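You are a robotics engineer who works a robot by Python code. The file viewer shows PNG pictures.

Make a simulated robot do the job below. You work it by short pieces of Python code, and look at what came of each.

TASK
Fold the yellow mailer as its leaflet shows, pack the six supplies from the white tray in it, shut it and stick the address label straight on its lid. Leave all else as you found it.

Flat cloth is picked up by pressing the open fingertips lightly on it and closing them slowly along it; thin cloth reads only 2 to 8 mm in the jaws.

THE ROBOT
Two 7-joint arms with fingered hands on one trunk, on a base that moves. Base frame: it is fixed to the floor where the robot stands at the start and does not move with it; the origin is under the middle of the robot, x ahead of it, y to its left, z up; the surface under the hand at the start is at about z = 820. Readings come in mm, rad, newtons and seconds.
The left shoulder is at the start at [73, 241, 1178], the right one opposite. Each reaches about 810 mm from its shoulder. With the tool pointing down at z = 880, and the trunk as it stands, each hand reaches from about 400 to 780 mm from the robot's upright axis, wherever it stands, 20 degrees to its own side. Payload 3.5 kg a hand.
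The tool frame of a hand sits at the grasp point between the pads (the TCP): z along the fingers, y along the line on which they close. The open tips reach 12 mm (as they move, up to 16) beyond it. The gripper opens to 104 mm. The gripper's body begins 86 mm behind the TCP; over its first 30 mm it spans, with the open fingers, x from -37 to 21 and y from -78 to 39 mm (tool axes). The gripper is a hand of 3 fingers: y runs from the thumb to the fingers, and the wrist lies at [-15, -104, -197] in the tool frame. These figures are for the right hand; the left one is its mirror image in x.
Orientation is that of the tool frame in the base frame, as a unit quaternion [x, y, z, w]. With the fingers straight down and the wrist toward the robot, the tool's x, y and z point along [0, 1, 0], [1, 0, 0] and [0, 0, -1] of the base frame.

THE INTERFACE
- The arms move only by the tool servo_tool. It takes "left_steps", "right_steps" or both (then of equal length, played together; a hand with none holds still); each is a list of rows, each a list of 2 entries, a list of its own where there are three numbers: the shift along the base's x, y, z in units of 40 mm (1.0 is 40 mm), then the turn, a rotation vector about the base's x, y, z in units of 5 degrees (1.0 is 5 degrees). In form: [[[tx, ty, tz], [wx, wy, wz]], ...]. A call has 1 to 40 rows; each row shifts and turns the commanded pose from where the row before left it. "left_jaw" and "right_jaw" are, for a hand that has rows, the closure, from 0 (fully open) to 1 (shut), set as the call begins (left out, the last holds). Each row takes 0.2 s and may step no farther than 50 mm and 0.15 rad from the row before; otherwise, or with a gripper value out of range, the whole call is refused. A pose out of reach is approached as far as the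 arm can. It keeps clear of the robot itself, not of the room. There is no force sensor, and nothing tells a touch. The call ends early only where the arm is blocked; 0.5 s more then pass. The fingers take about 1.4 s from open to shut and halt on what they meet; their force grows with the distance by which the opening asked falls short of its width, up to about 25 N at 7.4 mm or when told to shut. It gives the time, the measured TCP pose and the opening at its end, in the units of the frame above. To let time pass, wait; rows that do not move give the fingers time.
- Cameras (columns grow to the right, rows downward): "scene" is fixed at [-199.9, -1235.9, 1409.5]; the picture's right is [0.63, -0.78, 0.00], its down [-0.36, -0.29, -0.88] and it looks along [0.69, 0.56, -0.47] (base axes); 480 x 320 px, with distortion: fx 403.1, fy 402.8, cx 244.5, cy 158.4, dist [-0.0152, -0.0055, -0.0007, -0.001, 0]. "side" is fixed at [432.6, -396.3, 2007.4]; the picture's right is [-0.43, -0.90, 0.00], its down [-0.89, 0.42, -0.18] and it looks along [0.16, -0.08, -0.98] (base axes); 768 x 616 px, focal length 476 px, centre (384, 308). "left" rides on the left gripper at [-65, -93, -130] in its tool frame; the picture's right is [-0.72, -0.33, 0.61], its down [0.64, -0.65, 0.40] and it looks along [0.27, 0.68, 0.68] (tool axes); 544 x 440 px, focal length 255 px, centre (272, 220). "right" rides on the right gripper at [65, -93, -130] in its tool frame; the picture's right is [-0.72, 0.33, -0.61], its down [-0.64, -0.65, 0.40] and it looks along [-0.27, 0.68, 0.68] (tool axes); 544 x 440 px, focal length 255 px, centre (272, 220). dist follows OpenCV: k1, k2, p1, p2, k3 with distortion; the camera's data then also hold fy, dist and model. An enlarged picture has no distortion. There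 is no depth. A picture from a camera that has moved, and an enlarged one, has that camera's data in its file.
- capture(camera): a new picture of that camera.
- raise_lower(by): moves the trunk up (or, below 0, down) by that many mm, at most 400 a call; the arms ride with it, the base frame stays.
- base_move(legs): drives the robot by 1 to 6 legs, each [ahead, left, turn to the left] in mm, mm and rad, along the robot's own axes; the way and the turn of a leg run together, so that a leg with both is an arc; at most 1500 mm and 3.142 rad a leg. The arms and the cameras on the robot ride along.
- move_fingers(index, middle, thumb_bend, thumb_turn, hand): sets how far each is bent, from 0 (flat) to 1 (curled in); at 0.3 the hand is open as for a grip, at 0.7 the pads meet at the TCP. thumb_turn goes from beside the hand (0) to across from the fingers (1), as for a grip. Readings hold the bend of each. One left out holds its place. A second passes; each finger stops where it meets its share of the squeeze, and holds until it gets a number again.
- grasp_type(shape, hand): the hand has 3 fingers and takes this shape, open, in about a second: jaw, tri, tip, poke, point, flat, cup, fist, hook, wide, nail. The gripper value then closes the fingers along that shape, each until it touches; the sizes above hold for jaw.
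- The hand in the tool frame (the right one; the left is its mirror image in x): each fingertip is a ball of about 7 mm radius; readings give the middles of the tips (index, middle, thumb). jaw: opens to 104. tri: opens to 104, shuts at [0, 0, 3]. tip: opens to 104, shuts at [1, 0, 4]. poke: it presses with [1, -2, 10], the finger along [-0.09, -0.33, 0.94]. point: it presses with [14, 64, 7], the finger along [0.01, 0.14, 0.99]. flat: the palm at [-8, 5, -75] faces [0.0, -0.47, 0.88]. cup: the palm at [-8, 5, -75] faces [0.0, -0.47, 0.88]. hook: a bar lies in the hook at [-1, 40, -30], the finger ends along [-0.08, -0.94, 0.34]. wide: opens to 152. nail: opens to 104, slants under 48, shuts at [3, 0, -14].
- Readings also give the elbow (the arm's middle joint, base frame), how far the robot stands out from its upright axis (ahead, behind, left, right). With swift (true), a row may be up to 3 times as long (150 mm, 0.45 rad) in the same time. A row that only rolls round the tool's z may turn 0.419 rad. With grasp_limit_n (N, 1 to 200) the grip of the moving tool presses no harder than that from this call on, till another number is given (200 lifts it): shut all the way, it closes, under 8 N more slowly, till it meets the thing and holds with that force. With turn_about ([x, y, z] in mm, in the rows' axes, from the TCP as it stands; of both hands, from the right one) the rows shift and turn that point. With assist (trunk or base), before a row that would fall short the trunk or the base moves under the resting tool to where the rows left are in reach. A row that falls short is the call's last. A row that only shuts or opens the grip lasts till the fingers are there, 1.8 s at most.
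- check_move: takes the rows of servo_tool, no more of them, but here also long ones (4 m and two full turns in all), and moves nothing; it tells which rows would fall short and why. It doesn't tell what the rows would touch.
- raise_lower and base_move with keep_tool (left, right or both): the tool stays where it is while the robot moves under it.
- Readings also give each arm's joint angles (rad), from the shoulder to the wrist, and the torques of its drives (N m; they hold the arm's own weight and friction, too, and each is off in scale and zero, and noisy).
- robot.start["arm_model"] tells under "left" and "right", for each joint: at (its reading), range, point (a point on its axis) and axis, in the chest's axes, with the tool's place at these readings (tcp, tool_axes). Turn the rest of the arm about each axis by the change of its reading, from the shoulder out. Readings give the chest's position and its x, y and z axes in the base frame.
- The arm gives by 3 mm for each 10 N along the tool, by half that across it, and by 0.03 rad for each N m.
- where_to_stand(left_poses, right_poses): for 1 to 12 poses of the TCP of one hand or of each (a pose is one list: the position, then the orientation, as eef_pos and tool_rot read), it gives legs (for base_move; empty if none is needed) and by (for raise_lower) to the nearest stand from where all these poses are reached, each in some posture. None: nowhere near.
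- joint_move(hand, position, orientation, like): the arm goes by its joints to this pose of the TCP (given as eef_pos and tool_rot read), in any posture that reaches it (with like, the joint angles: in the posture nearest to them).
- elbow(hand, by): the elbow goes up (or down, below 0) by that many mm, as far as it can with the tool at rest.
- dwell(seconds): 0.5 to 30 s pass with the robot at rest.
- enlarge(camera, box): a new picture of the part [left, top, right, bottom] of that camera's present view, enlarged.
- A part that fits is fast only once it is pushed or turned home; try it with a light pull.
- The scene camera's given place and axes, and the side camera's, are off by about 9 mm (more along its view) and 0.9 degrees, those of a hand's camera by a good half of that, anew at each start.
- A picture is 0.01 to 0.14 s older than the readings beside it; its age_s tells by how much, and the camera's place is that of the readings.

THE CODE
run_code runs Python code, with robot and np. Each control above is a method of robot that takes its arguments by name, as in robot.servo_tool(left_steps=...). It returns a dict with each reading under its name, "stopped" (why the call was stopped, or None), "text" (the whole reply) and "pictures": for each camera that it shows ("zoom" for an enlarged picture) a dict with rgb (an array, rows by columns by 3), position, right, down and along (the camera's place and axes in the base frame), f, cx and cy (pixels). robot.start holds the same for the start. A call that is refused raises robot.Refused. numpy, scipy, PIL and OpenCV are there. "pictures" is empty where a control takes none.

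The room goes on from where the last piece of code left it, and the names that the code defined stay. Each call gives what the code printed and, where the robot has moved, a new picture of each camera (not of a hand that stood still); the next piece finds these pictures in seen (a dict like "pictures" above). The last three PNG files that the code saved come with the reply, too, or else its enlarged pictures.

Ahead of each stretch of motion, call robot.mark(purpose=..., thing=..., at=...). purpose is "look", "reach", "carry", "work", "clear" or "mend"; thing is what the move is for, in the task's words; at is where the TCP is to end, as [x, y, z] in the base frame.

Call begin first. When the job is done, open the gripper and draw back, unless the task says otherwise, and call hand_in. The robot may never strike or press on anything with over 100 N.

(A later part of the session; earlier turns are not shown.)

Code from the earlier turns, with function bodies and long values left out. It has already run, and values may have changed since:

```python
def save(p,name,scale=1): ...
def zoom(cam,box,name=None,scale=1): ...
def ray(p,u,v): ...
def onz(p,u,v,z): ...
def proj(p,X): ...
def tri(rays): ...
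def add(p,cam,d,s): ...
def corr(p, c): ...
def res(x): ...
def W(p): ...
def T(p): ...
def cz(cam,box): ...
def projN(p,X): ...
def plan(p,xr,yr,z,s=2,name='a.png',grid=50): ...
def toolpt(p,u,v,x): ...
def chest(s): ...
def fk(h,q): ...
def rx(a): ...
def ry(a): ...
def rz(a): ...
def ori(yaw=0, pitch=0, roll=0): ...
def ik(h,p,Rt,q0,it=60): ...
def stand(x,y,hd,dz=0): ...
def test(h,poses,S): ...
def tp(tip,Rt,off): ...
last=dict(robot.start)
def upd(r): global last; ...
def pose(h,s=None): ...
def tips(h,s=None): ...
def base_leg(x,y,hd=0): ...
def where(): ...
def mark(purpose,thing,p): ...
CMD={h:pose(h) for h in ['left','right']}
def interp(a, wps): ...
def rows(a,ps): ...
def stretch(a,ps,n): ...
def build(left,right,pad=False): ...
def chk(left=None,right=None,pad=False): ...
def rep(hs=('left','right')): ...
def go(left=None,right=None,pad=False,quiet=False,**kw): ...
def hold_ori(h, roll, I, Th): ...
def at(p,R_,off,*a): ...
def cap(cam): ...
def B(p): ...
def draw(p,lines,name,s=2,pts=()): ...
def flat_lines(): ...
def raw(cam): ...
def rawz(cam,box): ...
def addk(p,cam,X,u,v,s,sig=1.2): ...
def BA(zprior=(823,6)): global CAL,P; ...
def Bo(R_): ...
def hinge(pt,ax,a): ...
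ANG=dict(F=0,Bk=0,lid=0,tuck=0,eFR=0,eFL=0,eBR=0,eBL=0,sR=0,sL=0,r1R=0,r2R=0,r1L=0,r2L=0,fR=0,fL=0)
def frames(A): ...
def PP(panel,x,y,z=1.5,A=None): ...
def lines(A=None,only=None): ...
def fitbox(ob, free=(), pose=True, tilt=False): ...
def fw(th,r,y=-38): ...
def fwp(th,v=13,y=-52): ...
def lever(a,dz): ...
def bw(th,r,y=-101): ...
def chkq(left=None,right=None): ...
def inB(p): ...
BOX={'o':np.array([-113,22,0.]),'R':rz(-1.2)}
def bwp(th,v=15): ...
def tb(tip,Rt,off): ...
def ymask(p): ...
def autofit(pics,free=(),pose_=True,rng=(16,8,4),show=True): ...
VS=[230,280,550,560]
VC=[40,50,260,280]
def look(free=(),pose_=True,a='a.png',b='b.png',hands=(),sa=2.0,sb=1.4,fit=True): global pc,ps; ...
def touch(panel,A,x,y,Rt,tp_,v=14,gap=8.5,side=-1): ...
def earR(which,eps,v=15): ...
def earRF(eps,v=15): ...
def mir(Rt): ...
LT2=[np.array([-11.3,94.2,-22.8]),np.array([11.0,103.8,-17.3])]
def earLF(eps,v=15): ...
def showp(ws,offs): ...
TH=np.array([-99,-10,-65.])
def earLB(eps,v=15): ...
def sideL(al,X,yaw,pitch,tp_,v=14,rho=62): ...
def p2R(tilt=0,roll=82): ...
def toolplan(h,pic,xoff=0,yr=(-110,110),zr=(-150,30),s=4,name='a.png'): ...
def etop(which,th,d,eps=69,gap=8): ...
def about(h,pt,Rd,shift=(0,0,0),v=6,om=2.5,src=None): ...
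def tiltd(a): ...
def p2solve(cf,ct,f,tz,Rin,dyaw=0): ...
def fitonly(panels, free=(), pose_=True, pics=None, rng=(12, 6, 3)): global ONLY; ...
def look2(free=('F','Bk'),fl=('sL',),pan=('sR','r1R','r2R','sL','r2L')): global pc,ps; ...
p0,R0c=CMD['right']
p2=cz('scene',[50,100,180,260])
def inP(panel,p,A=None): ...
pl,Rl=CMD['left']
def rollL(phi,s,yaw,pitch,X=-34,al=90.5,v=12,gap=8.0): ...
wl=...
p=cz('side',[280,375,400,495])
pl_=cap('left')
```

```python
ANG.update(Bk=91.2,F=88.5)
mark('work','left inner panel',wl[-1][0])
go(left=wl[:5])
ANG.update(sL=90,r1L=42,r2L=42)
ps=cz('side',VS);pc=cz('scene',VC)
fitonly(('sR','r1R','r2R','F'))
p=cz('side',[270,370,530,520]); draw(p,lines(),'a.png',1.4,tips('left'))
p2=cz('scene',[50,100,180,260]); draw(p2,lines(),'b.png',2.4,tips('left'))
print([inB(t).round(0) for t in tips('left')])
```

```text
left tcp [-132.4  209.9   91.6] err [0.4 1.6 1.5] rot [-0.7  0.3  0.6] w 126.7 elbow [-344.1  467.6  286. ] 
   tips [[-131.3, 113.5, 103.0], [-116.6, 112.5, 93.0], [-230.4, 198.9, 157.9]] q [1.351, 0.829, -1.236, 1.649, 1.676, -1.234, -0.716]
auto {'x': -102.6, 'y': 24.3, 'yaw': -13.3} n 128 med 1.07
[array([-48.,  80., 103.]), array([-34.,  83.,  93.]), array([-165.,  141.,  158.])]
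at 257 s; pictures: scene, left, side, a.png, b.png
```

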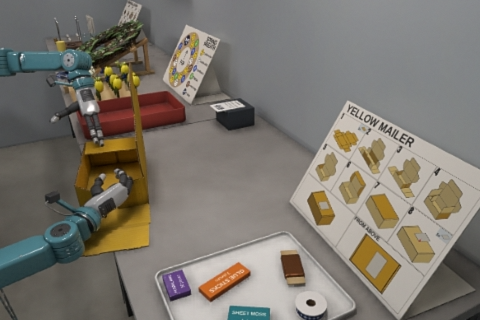

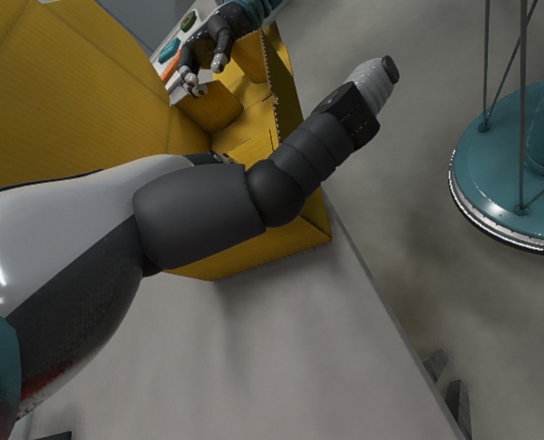

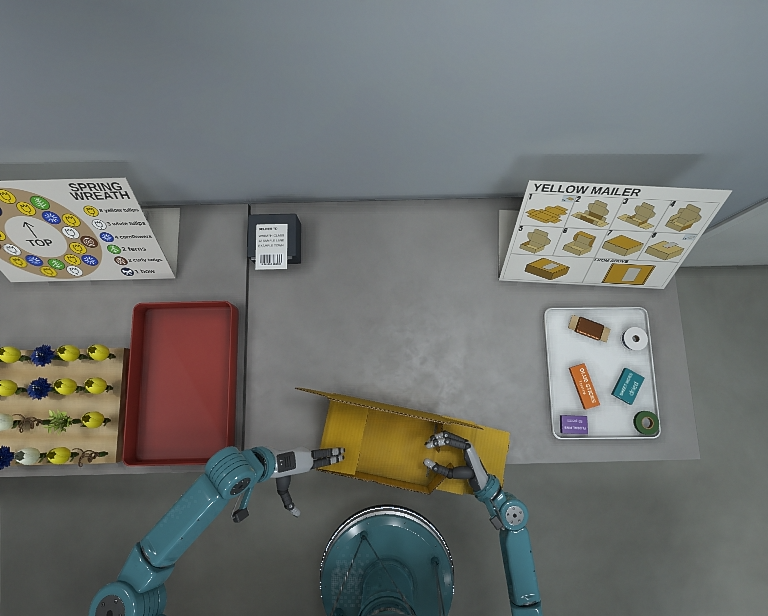

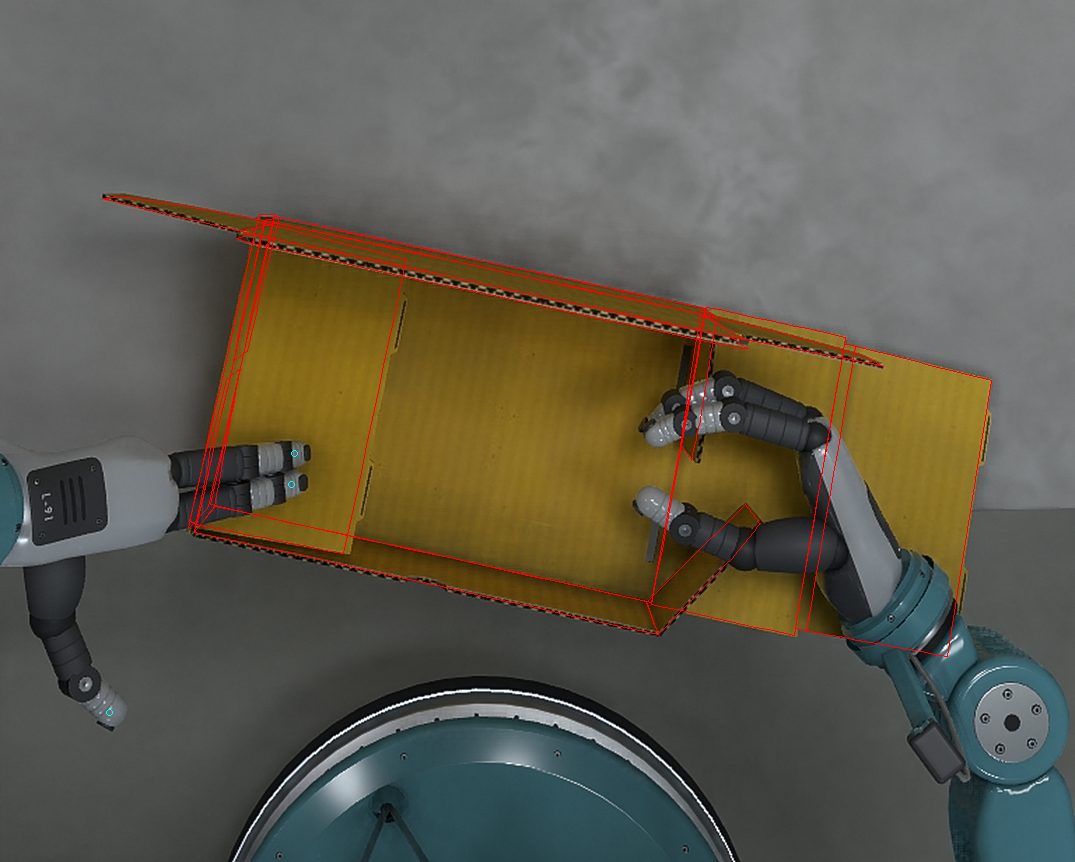

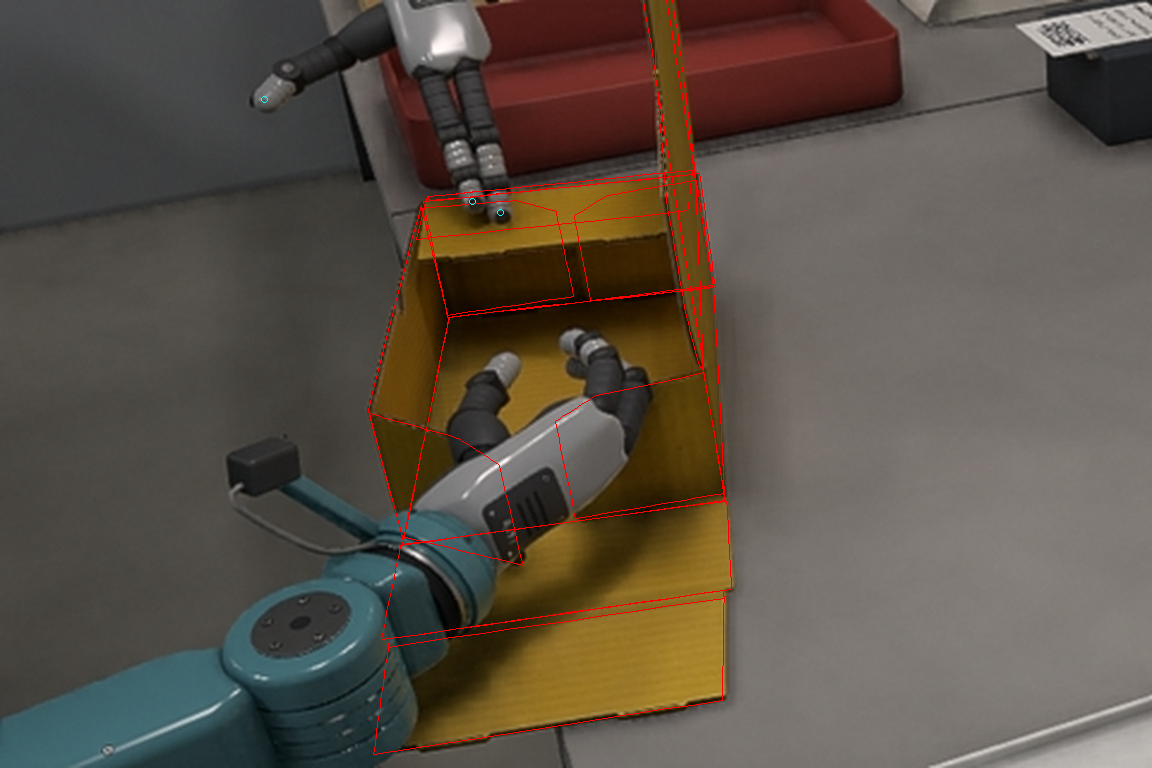

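```python
w1=[rollL(112,48,-72,-15,X=-37,gap=6),rollL(136,49,-74,-23,X=-37,gap=5)]
w2=[rollL(112,46,-72,-14,X=-37,al=86,v=18,gap=8),rollL(92,45,-72,-5,X=-37,al=72,v=18,gap=9),rollL(74,45,-74,5,X=-35,al=54,v=18,gap=12),rollL(66,47,-76,10,X=-32,al=46,v=20,gap=30)]
showp(w1+w2,LT2)
if chk(left=w1+w2):
    go(left=w1)
    p2=cz('scene',[50,100,180,260]); draw(p2,[],'c.png',2.0,tips('left'))
    mark('clear','left inner panel',w2[-1][0])
    go(left=w2)
    ANG.update(sL=52,r1L=36,r2L=36)
    ps=cz('side',VS);pc=cz('scene',VC)
    fitonly(('sR','r1R','r2R','F'))
    p=cz('side',[270,370,530,520]); draw(p,lines(),'a.png',1.4,tips('left'))
    p2=cz('scene',[50,100,180,260]); draw(p2,lines(),'b.png',2.4,tips('left'))
```

```text
[[-49.0, 76.0, 82.0], [-25.0, 76.0, 74.0]]
[[-49.0, 84.0, 61.0], [-25.0, 84.0, 52.0]]
[[-49.0, 84.0, 89.0], [-25.0, 83.0, 81.0]]
[[-49.0, 114.0, 114.0], [-25.0, 112.0, 107.0]]
[[-47.0, 165.0, 122.0], [-23.0, 161.0, 117.0]]
[[-44.0, 205.0, 125.0], [-20.0, 200.0, 122.0]]
13 rows: every row is in reach
left tcp [-123.   214.8   78.9] err [0.8 1.3 2. ] rot [-0.5  0.1  0.6] w 127.7 elbow [-311.7  428.2  292.6] 
   tips [[-127.6, 121.6, 62.6], [-110.6, 118.4, 53.4], [-220.8, 193.3, 142.9]] q [1.445, 0.674, -1.353, 1.559, 1.515, -1.414, -0.672]
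left tcp [-88.3 325.6  87. ] err [-0.1  3.1  0.4] rot [-0.   0.4  0.4] w 126.9 elbow [-351.1  466.1  276.6] 
   tips [[-98.8, 236.4, 124.7], [-75.5, 226.6, 122.5], [-187.3, 344.6, 149.9]] q [1.267, 0.829, -1.052, 1.025, 2.046, -1.47, -1.485]
auto {'x': -95.6, 'y': 24.9, 'yaw': -15.9} n 127 med 1.07
at 261 s; pictures: scene, left, side, c.png, a.png, b.png
```

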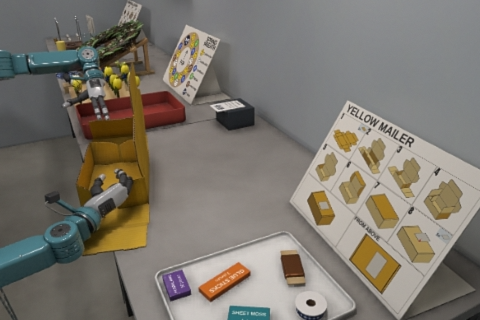

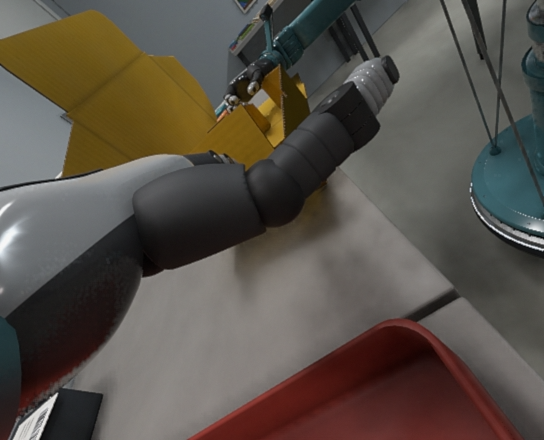

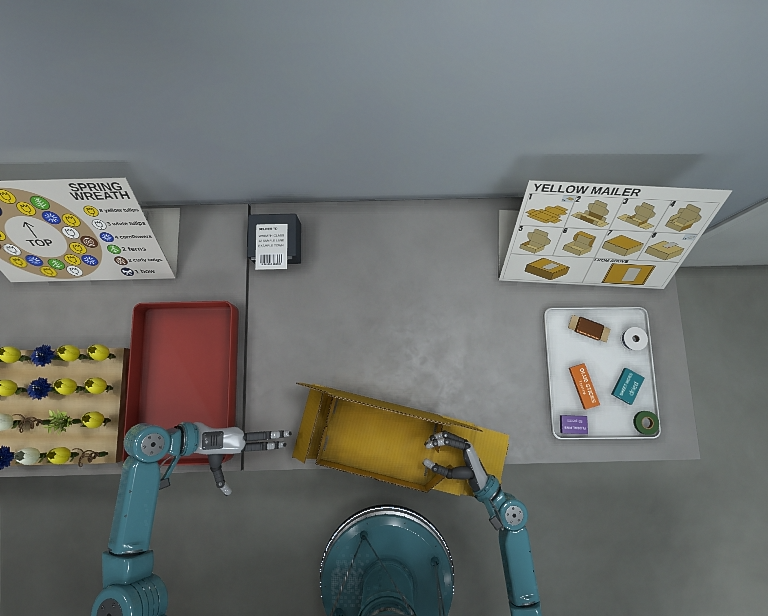

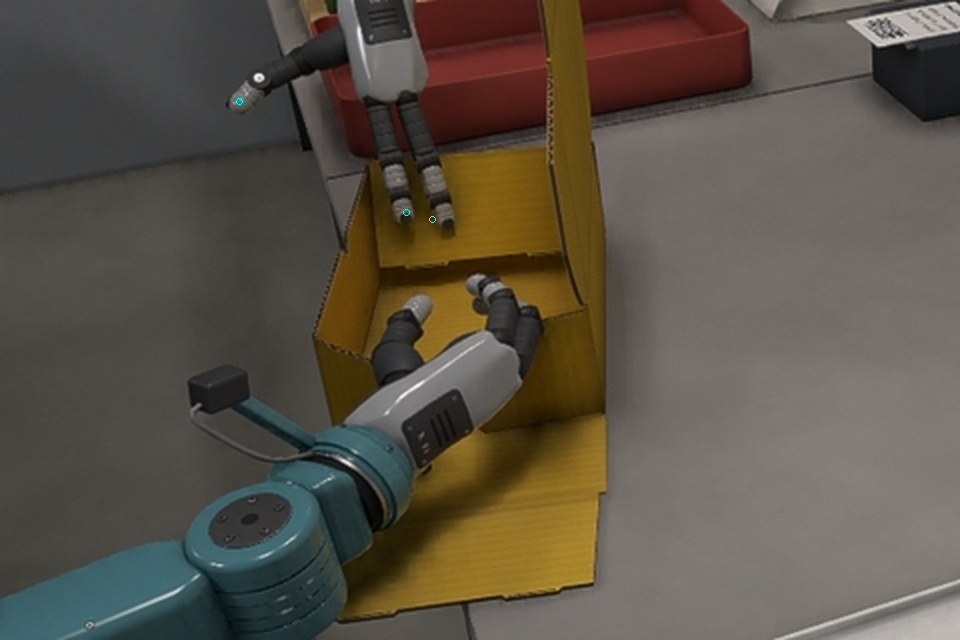

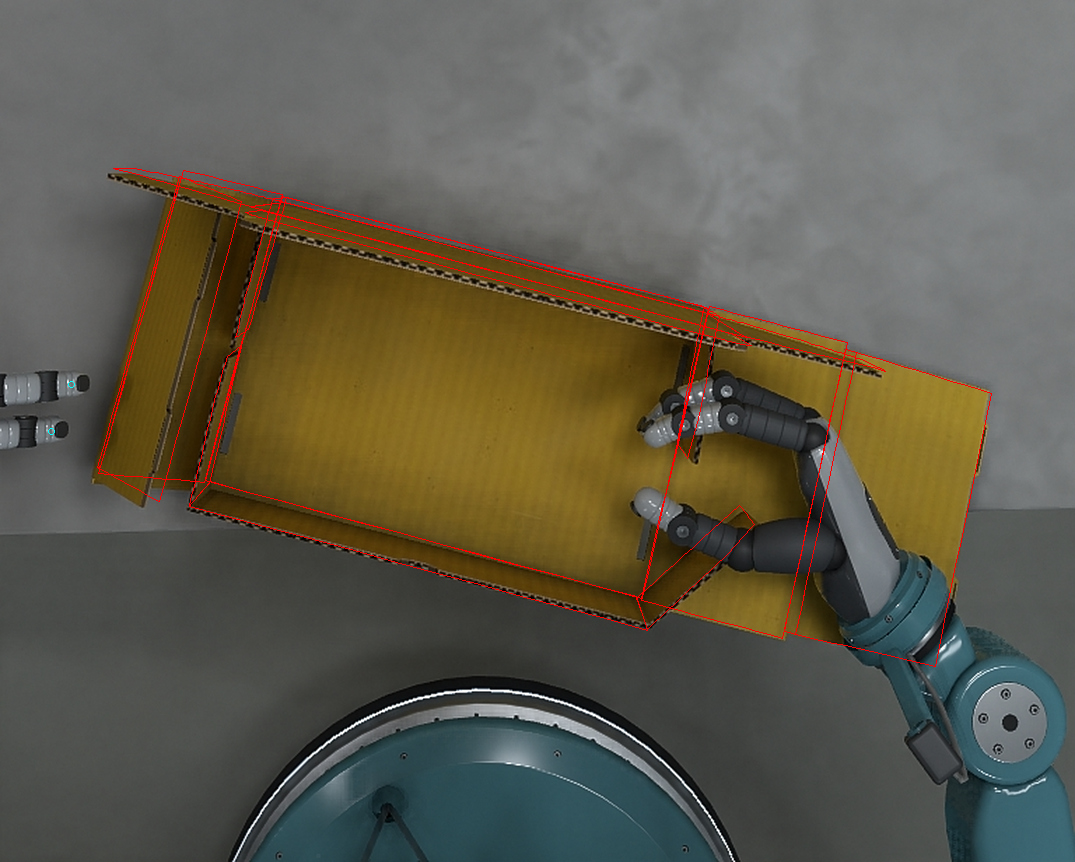

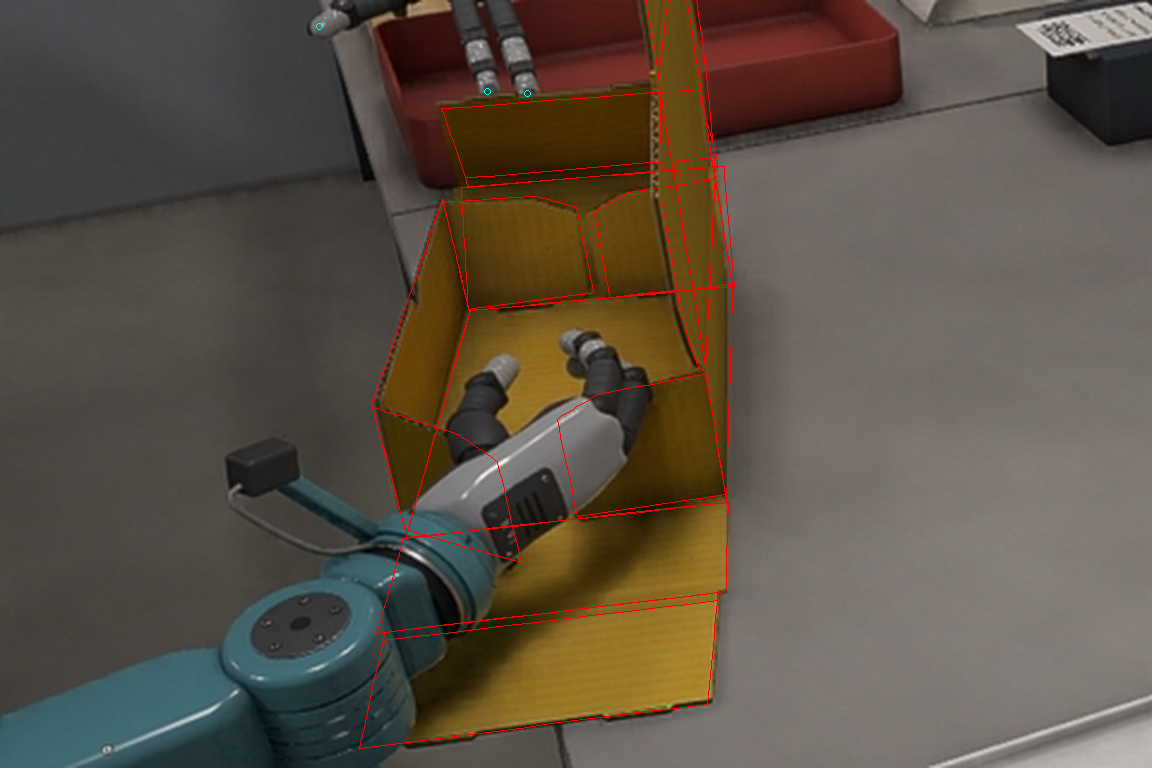

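```python
upd(robot.grasp_type(shape='jaw',hand='left')); print(last['left_bend'],last['left_fingertips'])
ps=cz('side',VS);pc=cz('scene',VC)
ANG.update(sL=50,r1L=33,r2L=33)
fitonly(('sR','r1R','r2R','F','sL','r2L'),('sL','r2L'))
p=cz('side',[270,370,530,520]); draw(p,lines(),'a.png',1.4,tips('left'))
LJ=[np.array(x,float) for x in ([-6.4,33,4],[11,33,3.5],[11,45,-6],[11,54,-33])]
LTh=np.array([0,-33,3.])
def roll2(al,phi,s,yaw,pitch,X=-15,v=14,gap=8.0):
    M=frames(dict(ANG,sL=al,r1L=phi/2,r2L=phi/2))['r2L']; c=B((M@[X,220+s,1.5,1])[:3]); n=-BOX['R']@M[:3,2]; Rt=Bo(ori(yaw,pitch))
    w=np.array([Rt@t for t in LJ]); p=c-w[:2].mean(0); p=p+n*(gap-((p+w-c)@n).min()); return (p,Rt,v)
w0=[roll2(50,66,44,-76,18,gap=22,v=20)]
w1=[roll2(50,66,44,-77,18),roll2(70,76,45,-81,19),roll2(88,90,46,-85,18),roll2(90,112,47,-88,9),roll2(90,134,49,-90,0)]
showp(w0+w1,LJ[1:2]+[LTh,np.zeros(3)])
w2=[(B([-15,118,41]),Bo(ori(-90,0)),8)]; w3=[(B([-15,127,31]),Bo(ori(-90,0)),5)]
chk(left=w0+w1+w2+w3)
```

```text
[0.3, 0.3, 0.34, 0.98] [[-6.3, 57.5, 2.8], [10.9, 58.5, 3.6], [-1.8, -58.9, 1.8]]
auto {'x': -95.8, 'y': 25.7, 'yaw': -15.7, 'sL': 48.7, 'r2L': 34.8} n 214 med 1.24
[[-7.0, 189.0, 122.0], [-32.0, 247.0, 102.0], [-25.0, 218.0, 115.0]]
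[[-7.0, 176.0, 116.0], [-31.0, 235.0, 96.0], [-25.0, 205.0, 109.0]]
[[-6.0, 126.0, 119.0], [-27.0, 186.0, 98.0], [-22.0, 156.0, 111.0]]
[[-6.0, 84.0, 99.0], [-23.0, 146.0, 79.0], [-20.0, 115.0, 92.0]]
[[-6.0, 79.0, 78.0], [-20.0, 144.0, 68.0], [-18.0, 111.0, 76.0]]
[[-6.0, 83.0, 59.0], [-17.0, 149.0, 60.0], [-17.0, 116.0, 63.0]]
24 rows: every row is in reach
at 267 s; pictures: scene, left, side, a.png
```

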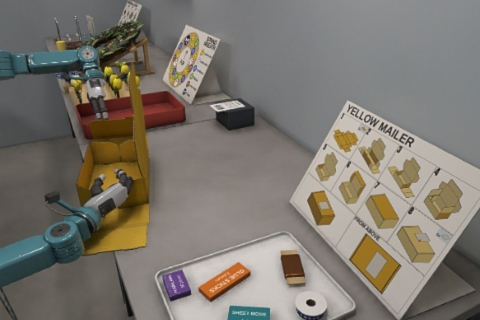

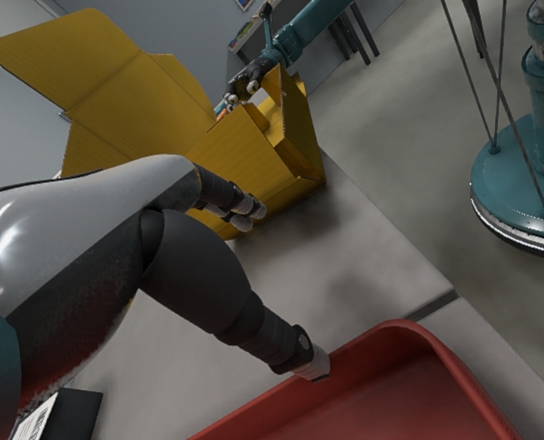

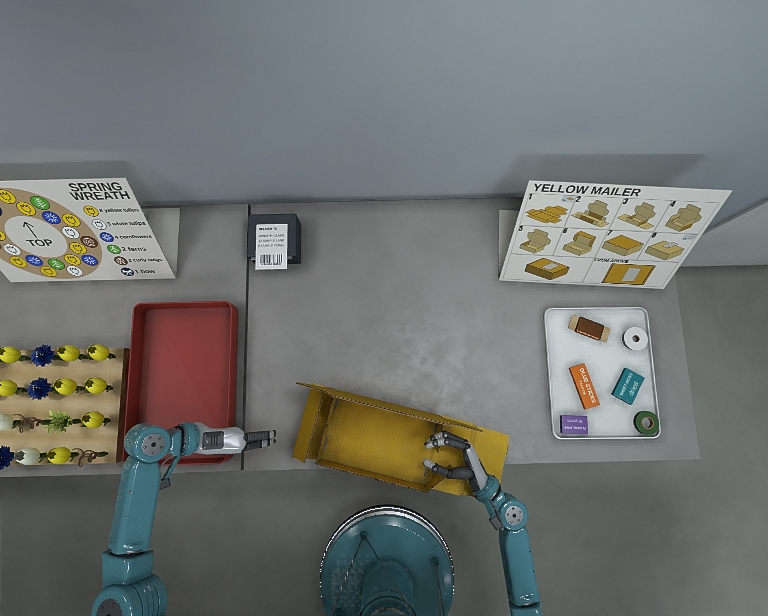

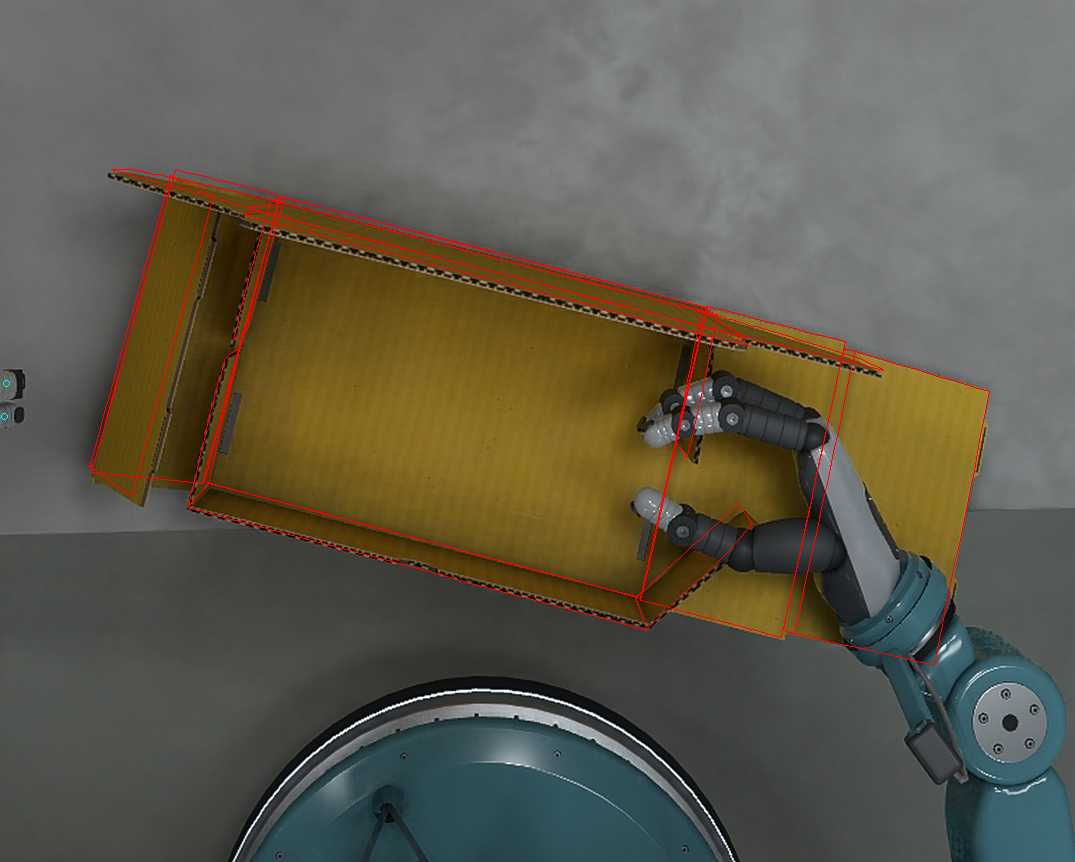

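```python
ANG.update(F=90.5,Bk=91.5,r1L=35,r2L=35)
fitonly(('sR','r1R','r2R','F','sL','r2L'),('F','sL','r2L'))
draw(p,lines(),'c.png',1.4,tips('left'))
phi0=ANG['r1L']+ANG['r2L']; a0=ANG['sL']; print(a0,phi0)
w0=[roll2(a0,phi0,44,-76,18,gap=22,v=20)]
w1=[roll2(a0,phi0,44,-77,18),roll2(70,78,45,-81,19),roll2(88,91,46,-85,18),roll2(90,112,47,-88,9),roll2(90,134,49,-90,0)]
mark('reach','left inner panel',w0[-1][0]); go(left=w0,left_jaw=0.5,quiet=True)
print(last['left_bend'],last['left_fingertips'])
mark('work','left inner panel',B([-15,127,31])); go(left=w1)
print(last['left_bend'],last['left_fingertips'],[inB(t).round(0) for t in tips('left')])
ANG.update(sL=89,r1L=68,r2L=68)
ps=cz('side',VS);pc=cz('scene',VC)
fitonly(('sR','r1R','r2R','F'))
p=cz('side',[270,370,530,520]); draw(p,lines(),'a.png',1.4,tips('left'))
p2=cz('scene',[50,100,180,260]); draw(p2,lines(),'b.png',2.4,tips('left'))
```

```text
auto {'x': -98.5, 'y': 26.1, 'yaw': -15.1, 'F': 91.1, 'sL': 48.4, 'r2L': 32.7} n 214 med 0.85
48.37636343411283 67.66130762027294
[0.5, 0.5, 0.5, 1.0] [[-5.9, 32.0, 3.6], [11.2, 32.2, 4.1], [0.0, -31.9, 3.2]]
left tcp [-85.  144.8  63.8] err [-0.   1.8  1.3] rot [-0.3  0.3  0.2] w 52.4 elbow [-289.4  368.9  269.3] 
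   tips [[-99.2, 114.5, 60.5], [-83.1, 109.5, 60.4], [-76.6, 176.7, 61.0]] q [1.37, 0.461, -1.246, 1.093, 1.85, -1.382, -1.312]
[0.5, 0.49, 0.5, 1.0] [[-6.0, 32.9, 3.5], [10.9, 33.6, 3.5], [0.0, -33.0, 2.6]] [array([-24.,  85.,  61.]), array([-7., 85., 60.]), array([-18., 151.,  61.])]
auto {'x': -98.2, 'y': 24.7, 'yaw': -15.3} n 127 med 0.85
at 272 s; pictures: scene, left, side, c.png, a.png, b.png
```

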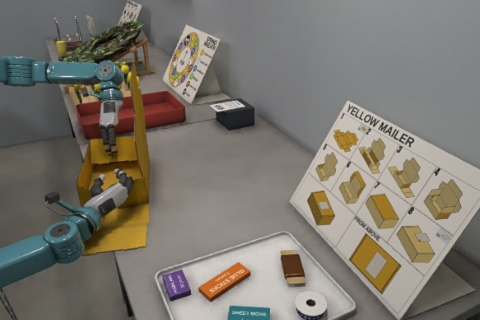

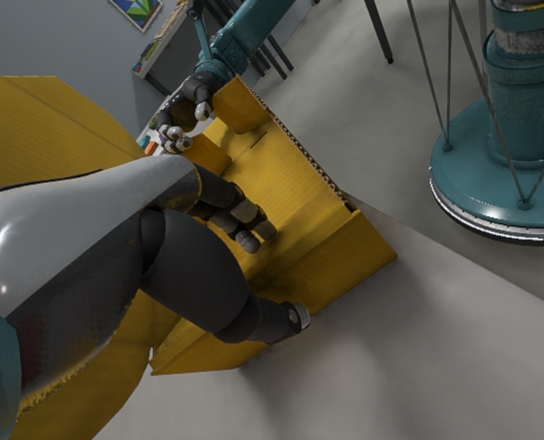

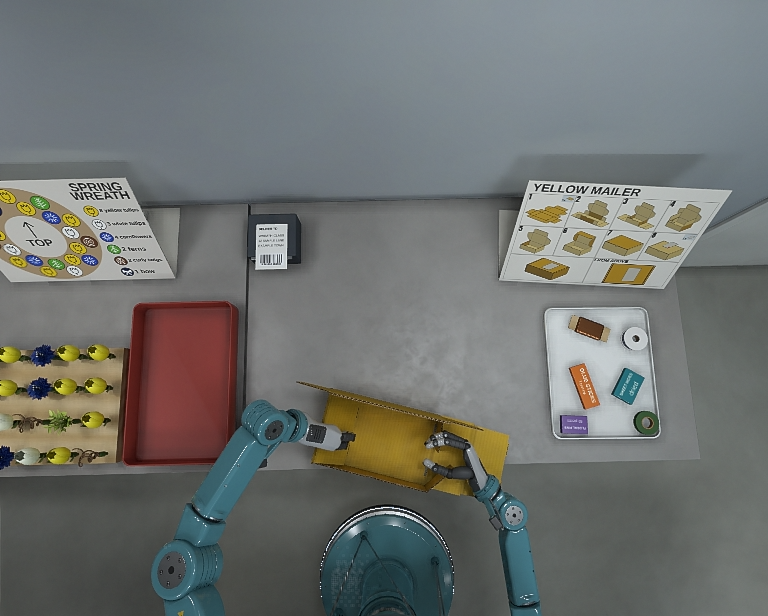

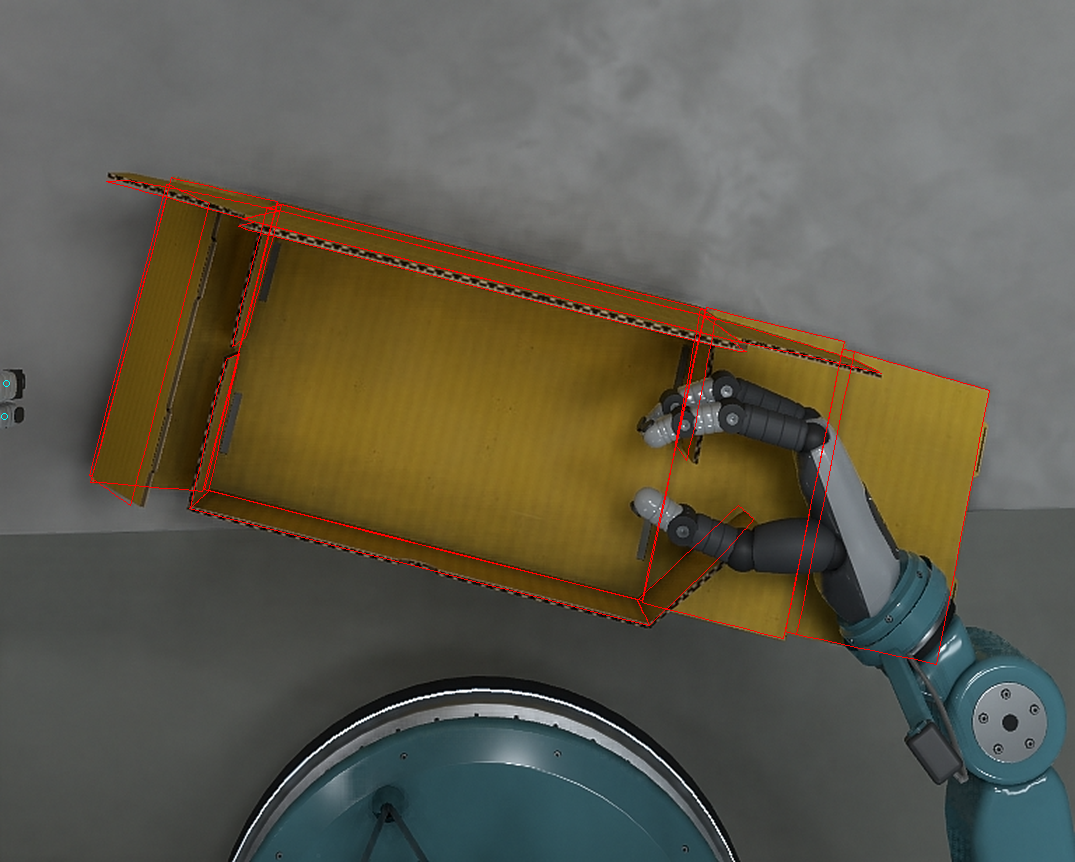

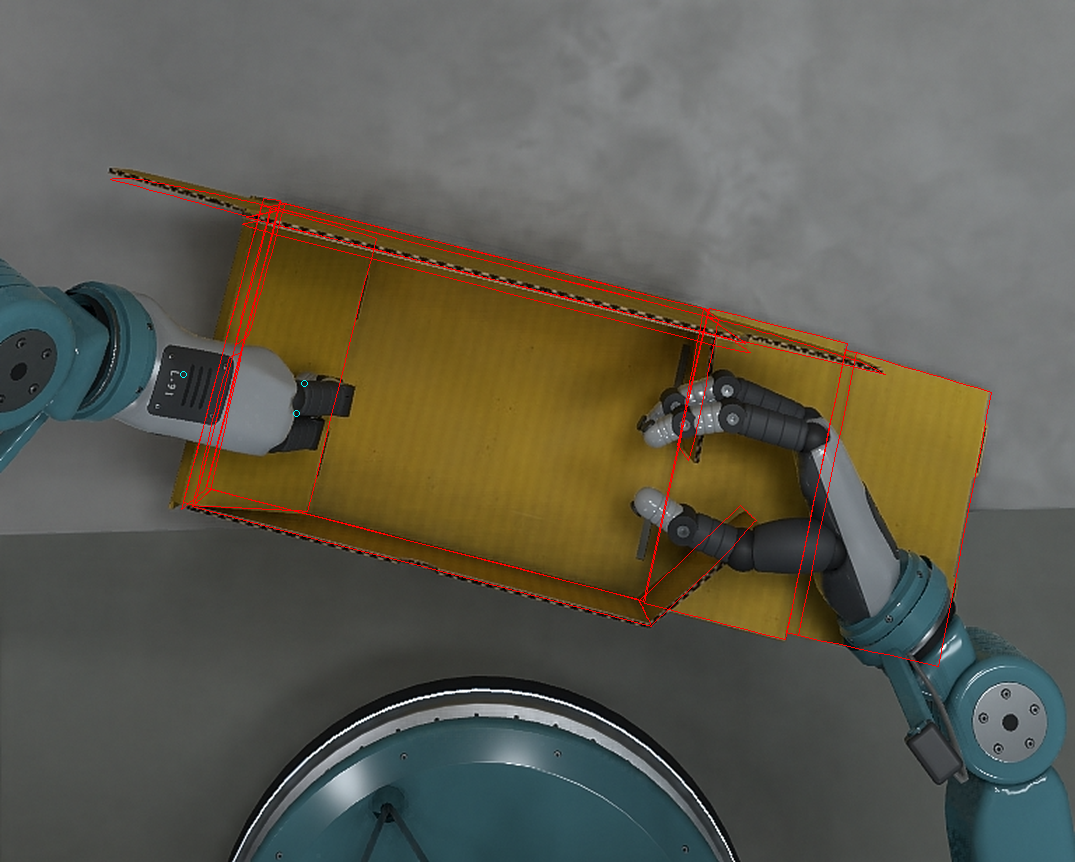

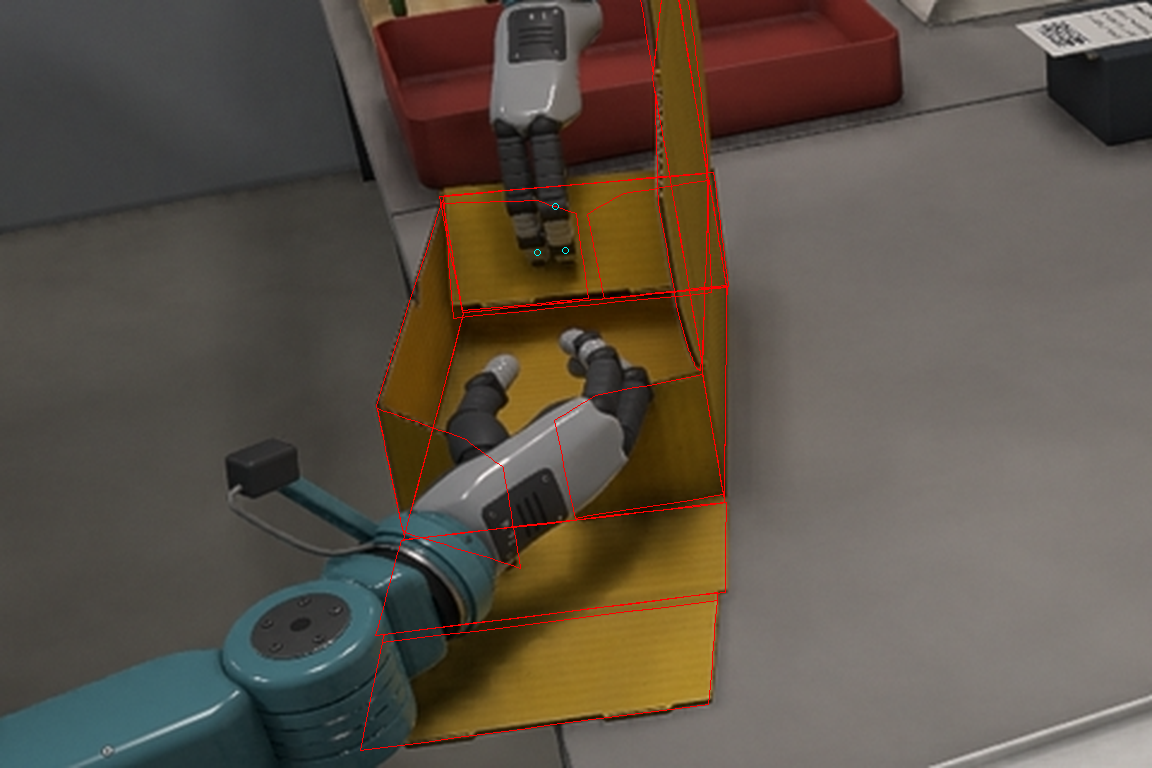

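```python
Rp=Bo(ori(-90,0)); eL=np.array([0,-1.8,-1.3])
go(left=[(B([-16,118,46])+eL,Rp,7)],left_jaw=0.68,quiet=True)
go(left=[(B([-16,123,37])+eL,Rp,4)],left_jaw=0.82,quiet=True)
go(left=[(B([-16,127,35])+eL,Rp,2),(B([-16,127,34])+eL,Rp,.3)],left_jaw=1.0)
print(last['left_bend'],last['left_fingertips'],[inB(t).round(0) for t in tips('left')])
ANG.update(sL=90,r1L=90,r2L=90)
ps=cz('side',VS);pc=cz('scene',VC)
fitonly(('sR','r1R','r2R','F'))
p=cz('side',[270,370,530,520]); draw(p,lines(),'a.png',1.4,tips('left'))
p2=cz('scene',[70,125,150,185]); draw(p2,[],'b.png',2.4,tips('left'))
```

```text
left tcp [-78.7 153.4  35.9] err [1.4 3.8 3.2] rot [ 0.1 -0.1  0.6] w 13.3 elbow [-291.7  367.2  260.4] 
   tips [[-87.0, 143.8, 32.4], [-71.8, 140.0, 34.1], [-77.6, 160.4, 35.7]] q [1.335, 0.435, -1.244, 1.004, 1.829, -1.37, -1.395]
[0.69, 0.68, 0.67, 1.0] [[-5.6, 11.4, 3.5], [10.1, 11.2, 1.8], [-0.7, -7.1, 0.2]] [array([-21., 118.,  32.]), array([ -5., 118.,  34.]), array([-16., 136.,  36.])]
auto {'x': -98.9, 'y': 23.8, 'yaw': -15.5} n 125 med 0.81
at 277 s; pictures: scene, left, side, a.png, b.png
```

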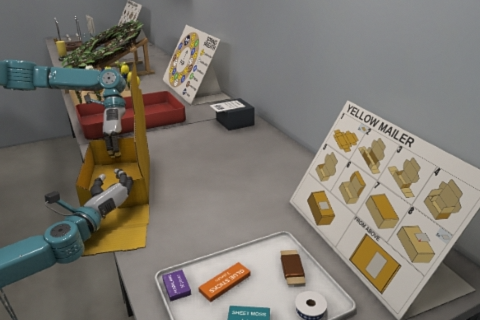

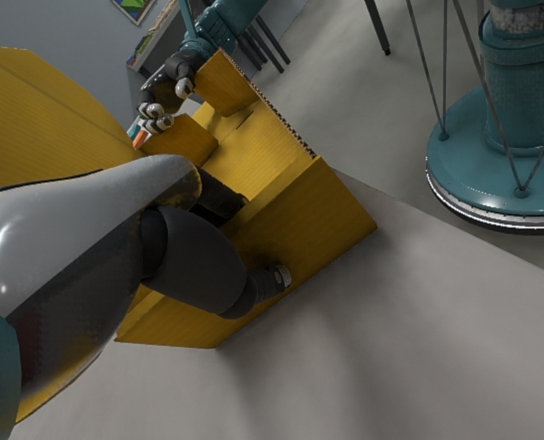

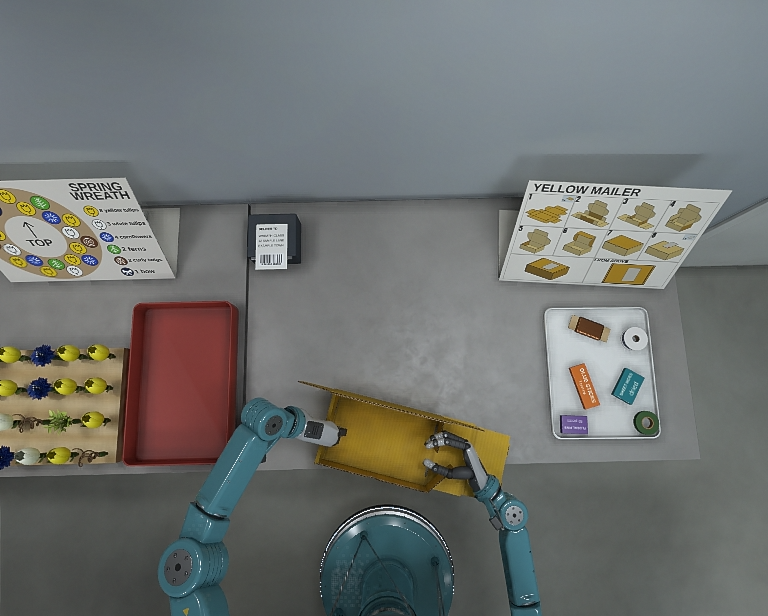

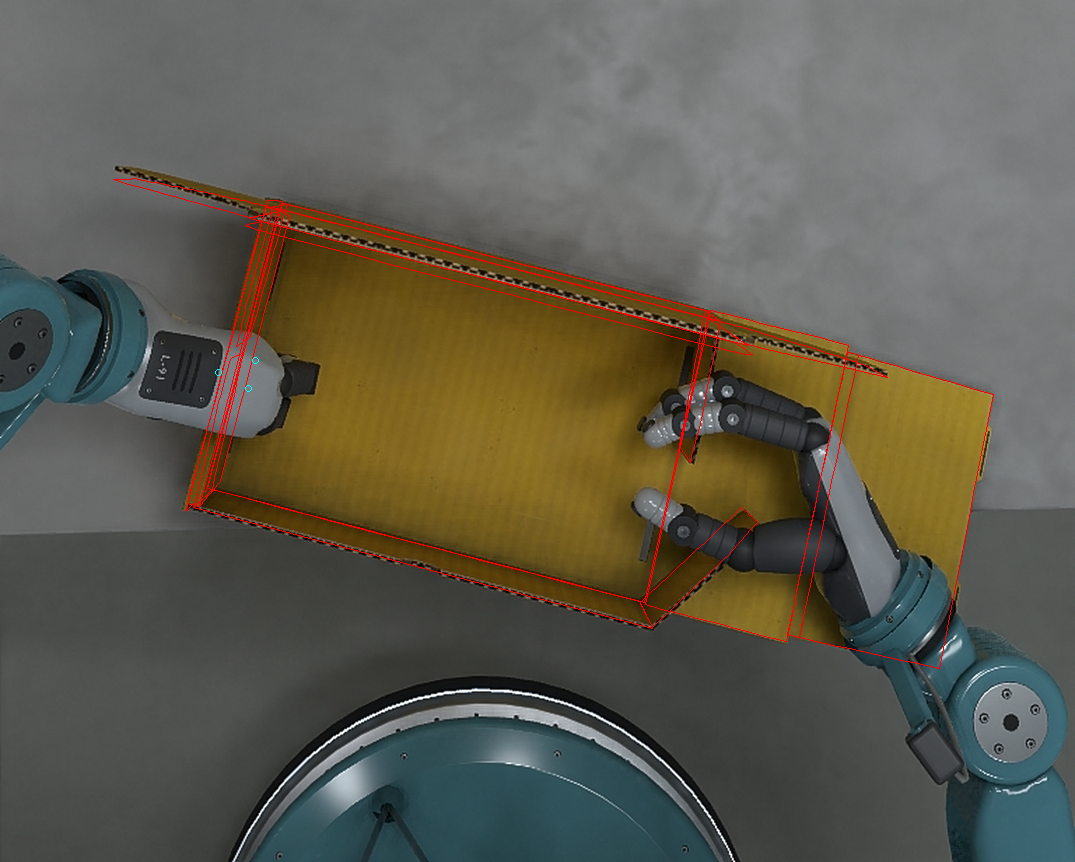

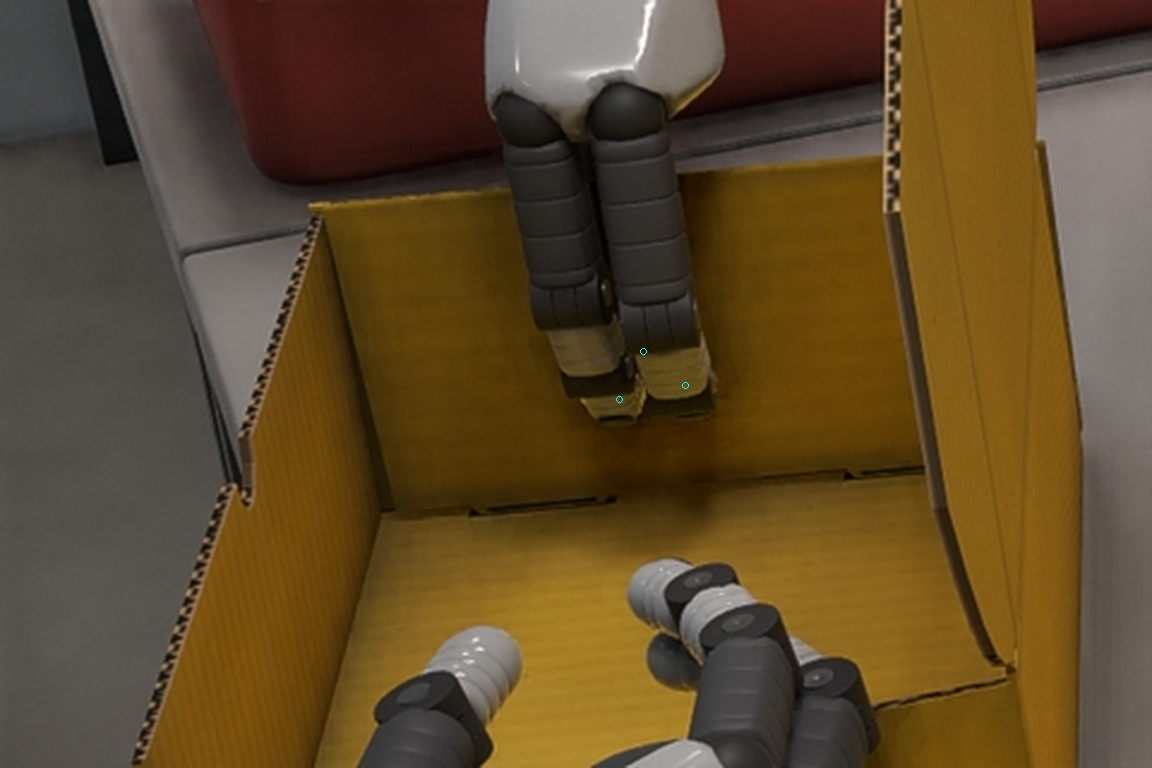

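```python
mark('clear','left inner panel',CMD['left'][0])
pl,Rl=CMD['left']
go(left=[(pl+[0,0,1.5],Rl,.5)],left_jaw=0.62)
p2=cz('scene',[85,135,145,175]); draw(p2,[],'b.png',2.2)
p=cz('side',[300,385,380,480]); draw(p,[],'a.png',1.4)
```

```text
left tcp [-80.2 152.7  34.6] err [-0.2  3.1  0.4] rot [0.2 0.1 0.6] w 42.1 elbow [-289.7  361.5  257.2] 
   tips [[-93.0, 127.6, 31.4], [-77.6, 122.0, 30.6], [-72.9, 179.0, 31.7]] q [1.332, 0.431, -1.246, 1.005, 1.827, -1.367, -1.393]
at 279 s; pictures: scene, left, side, b.png, a.png
```

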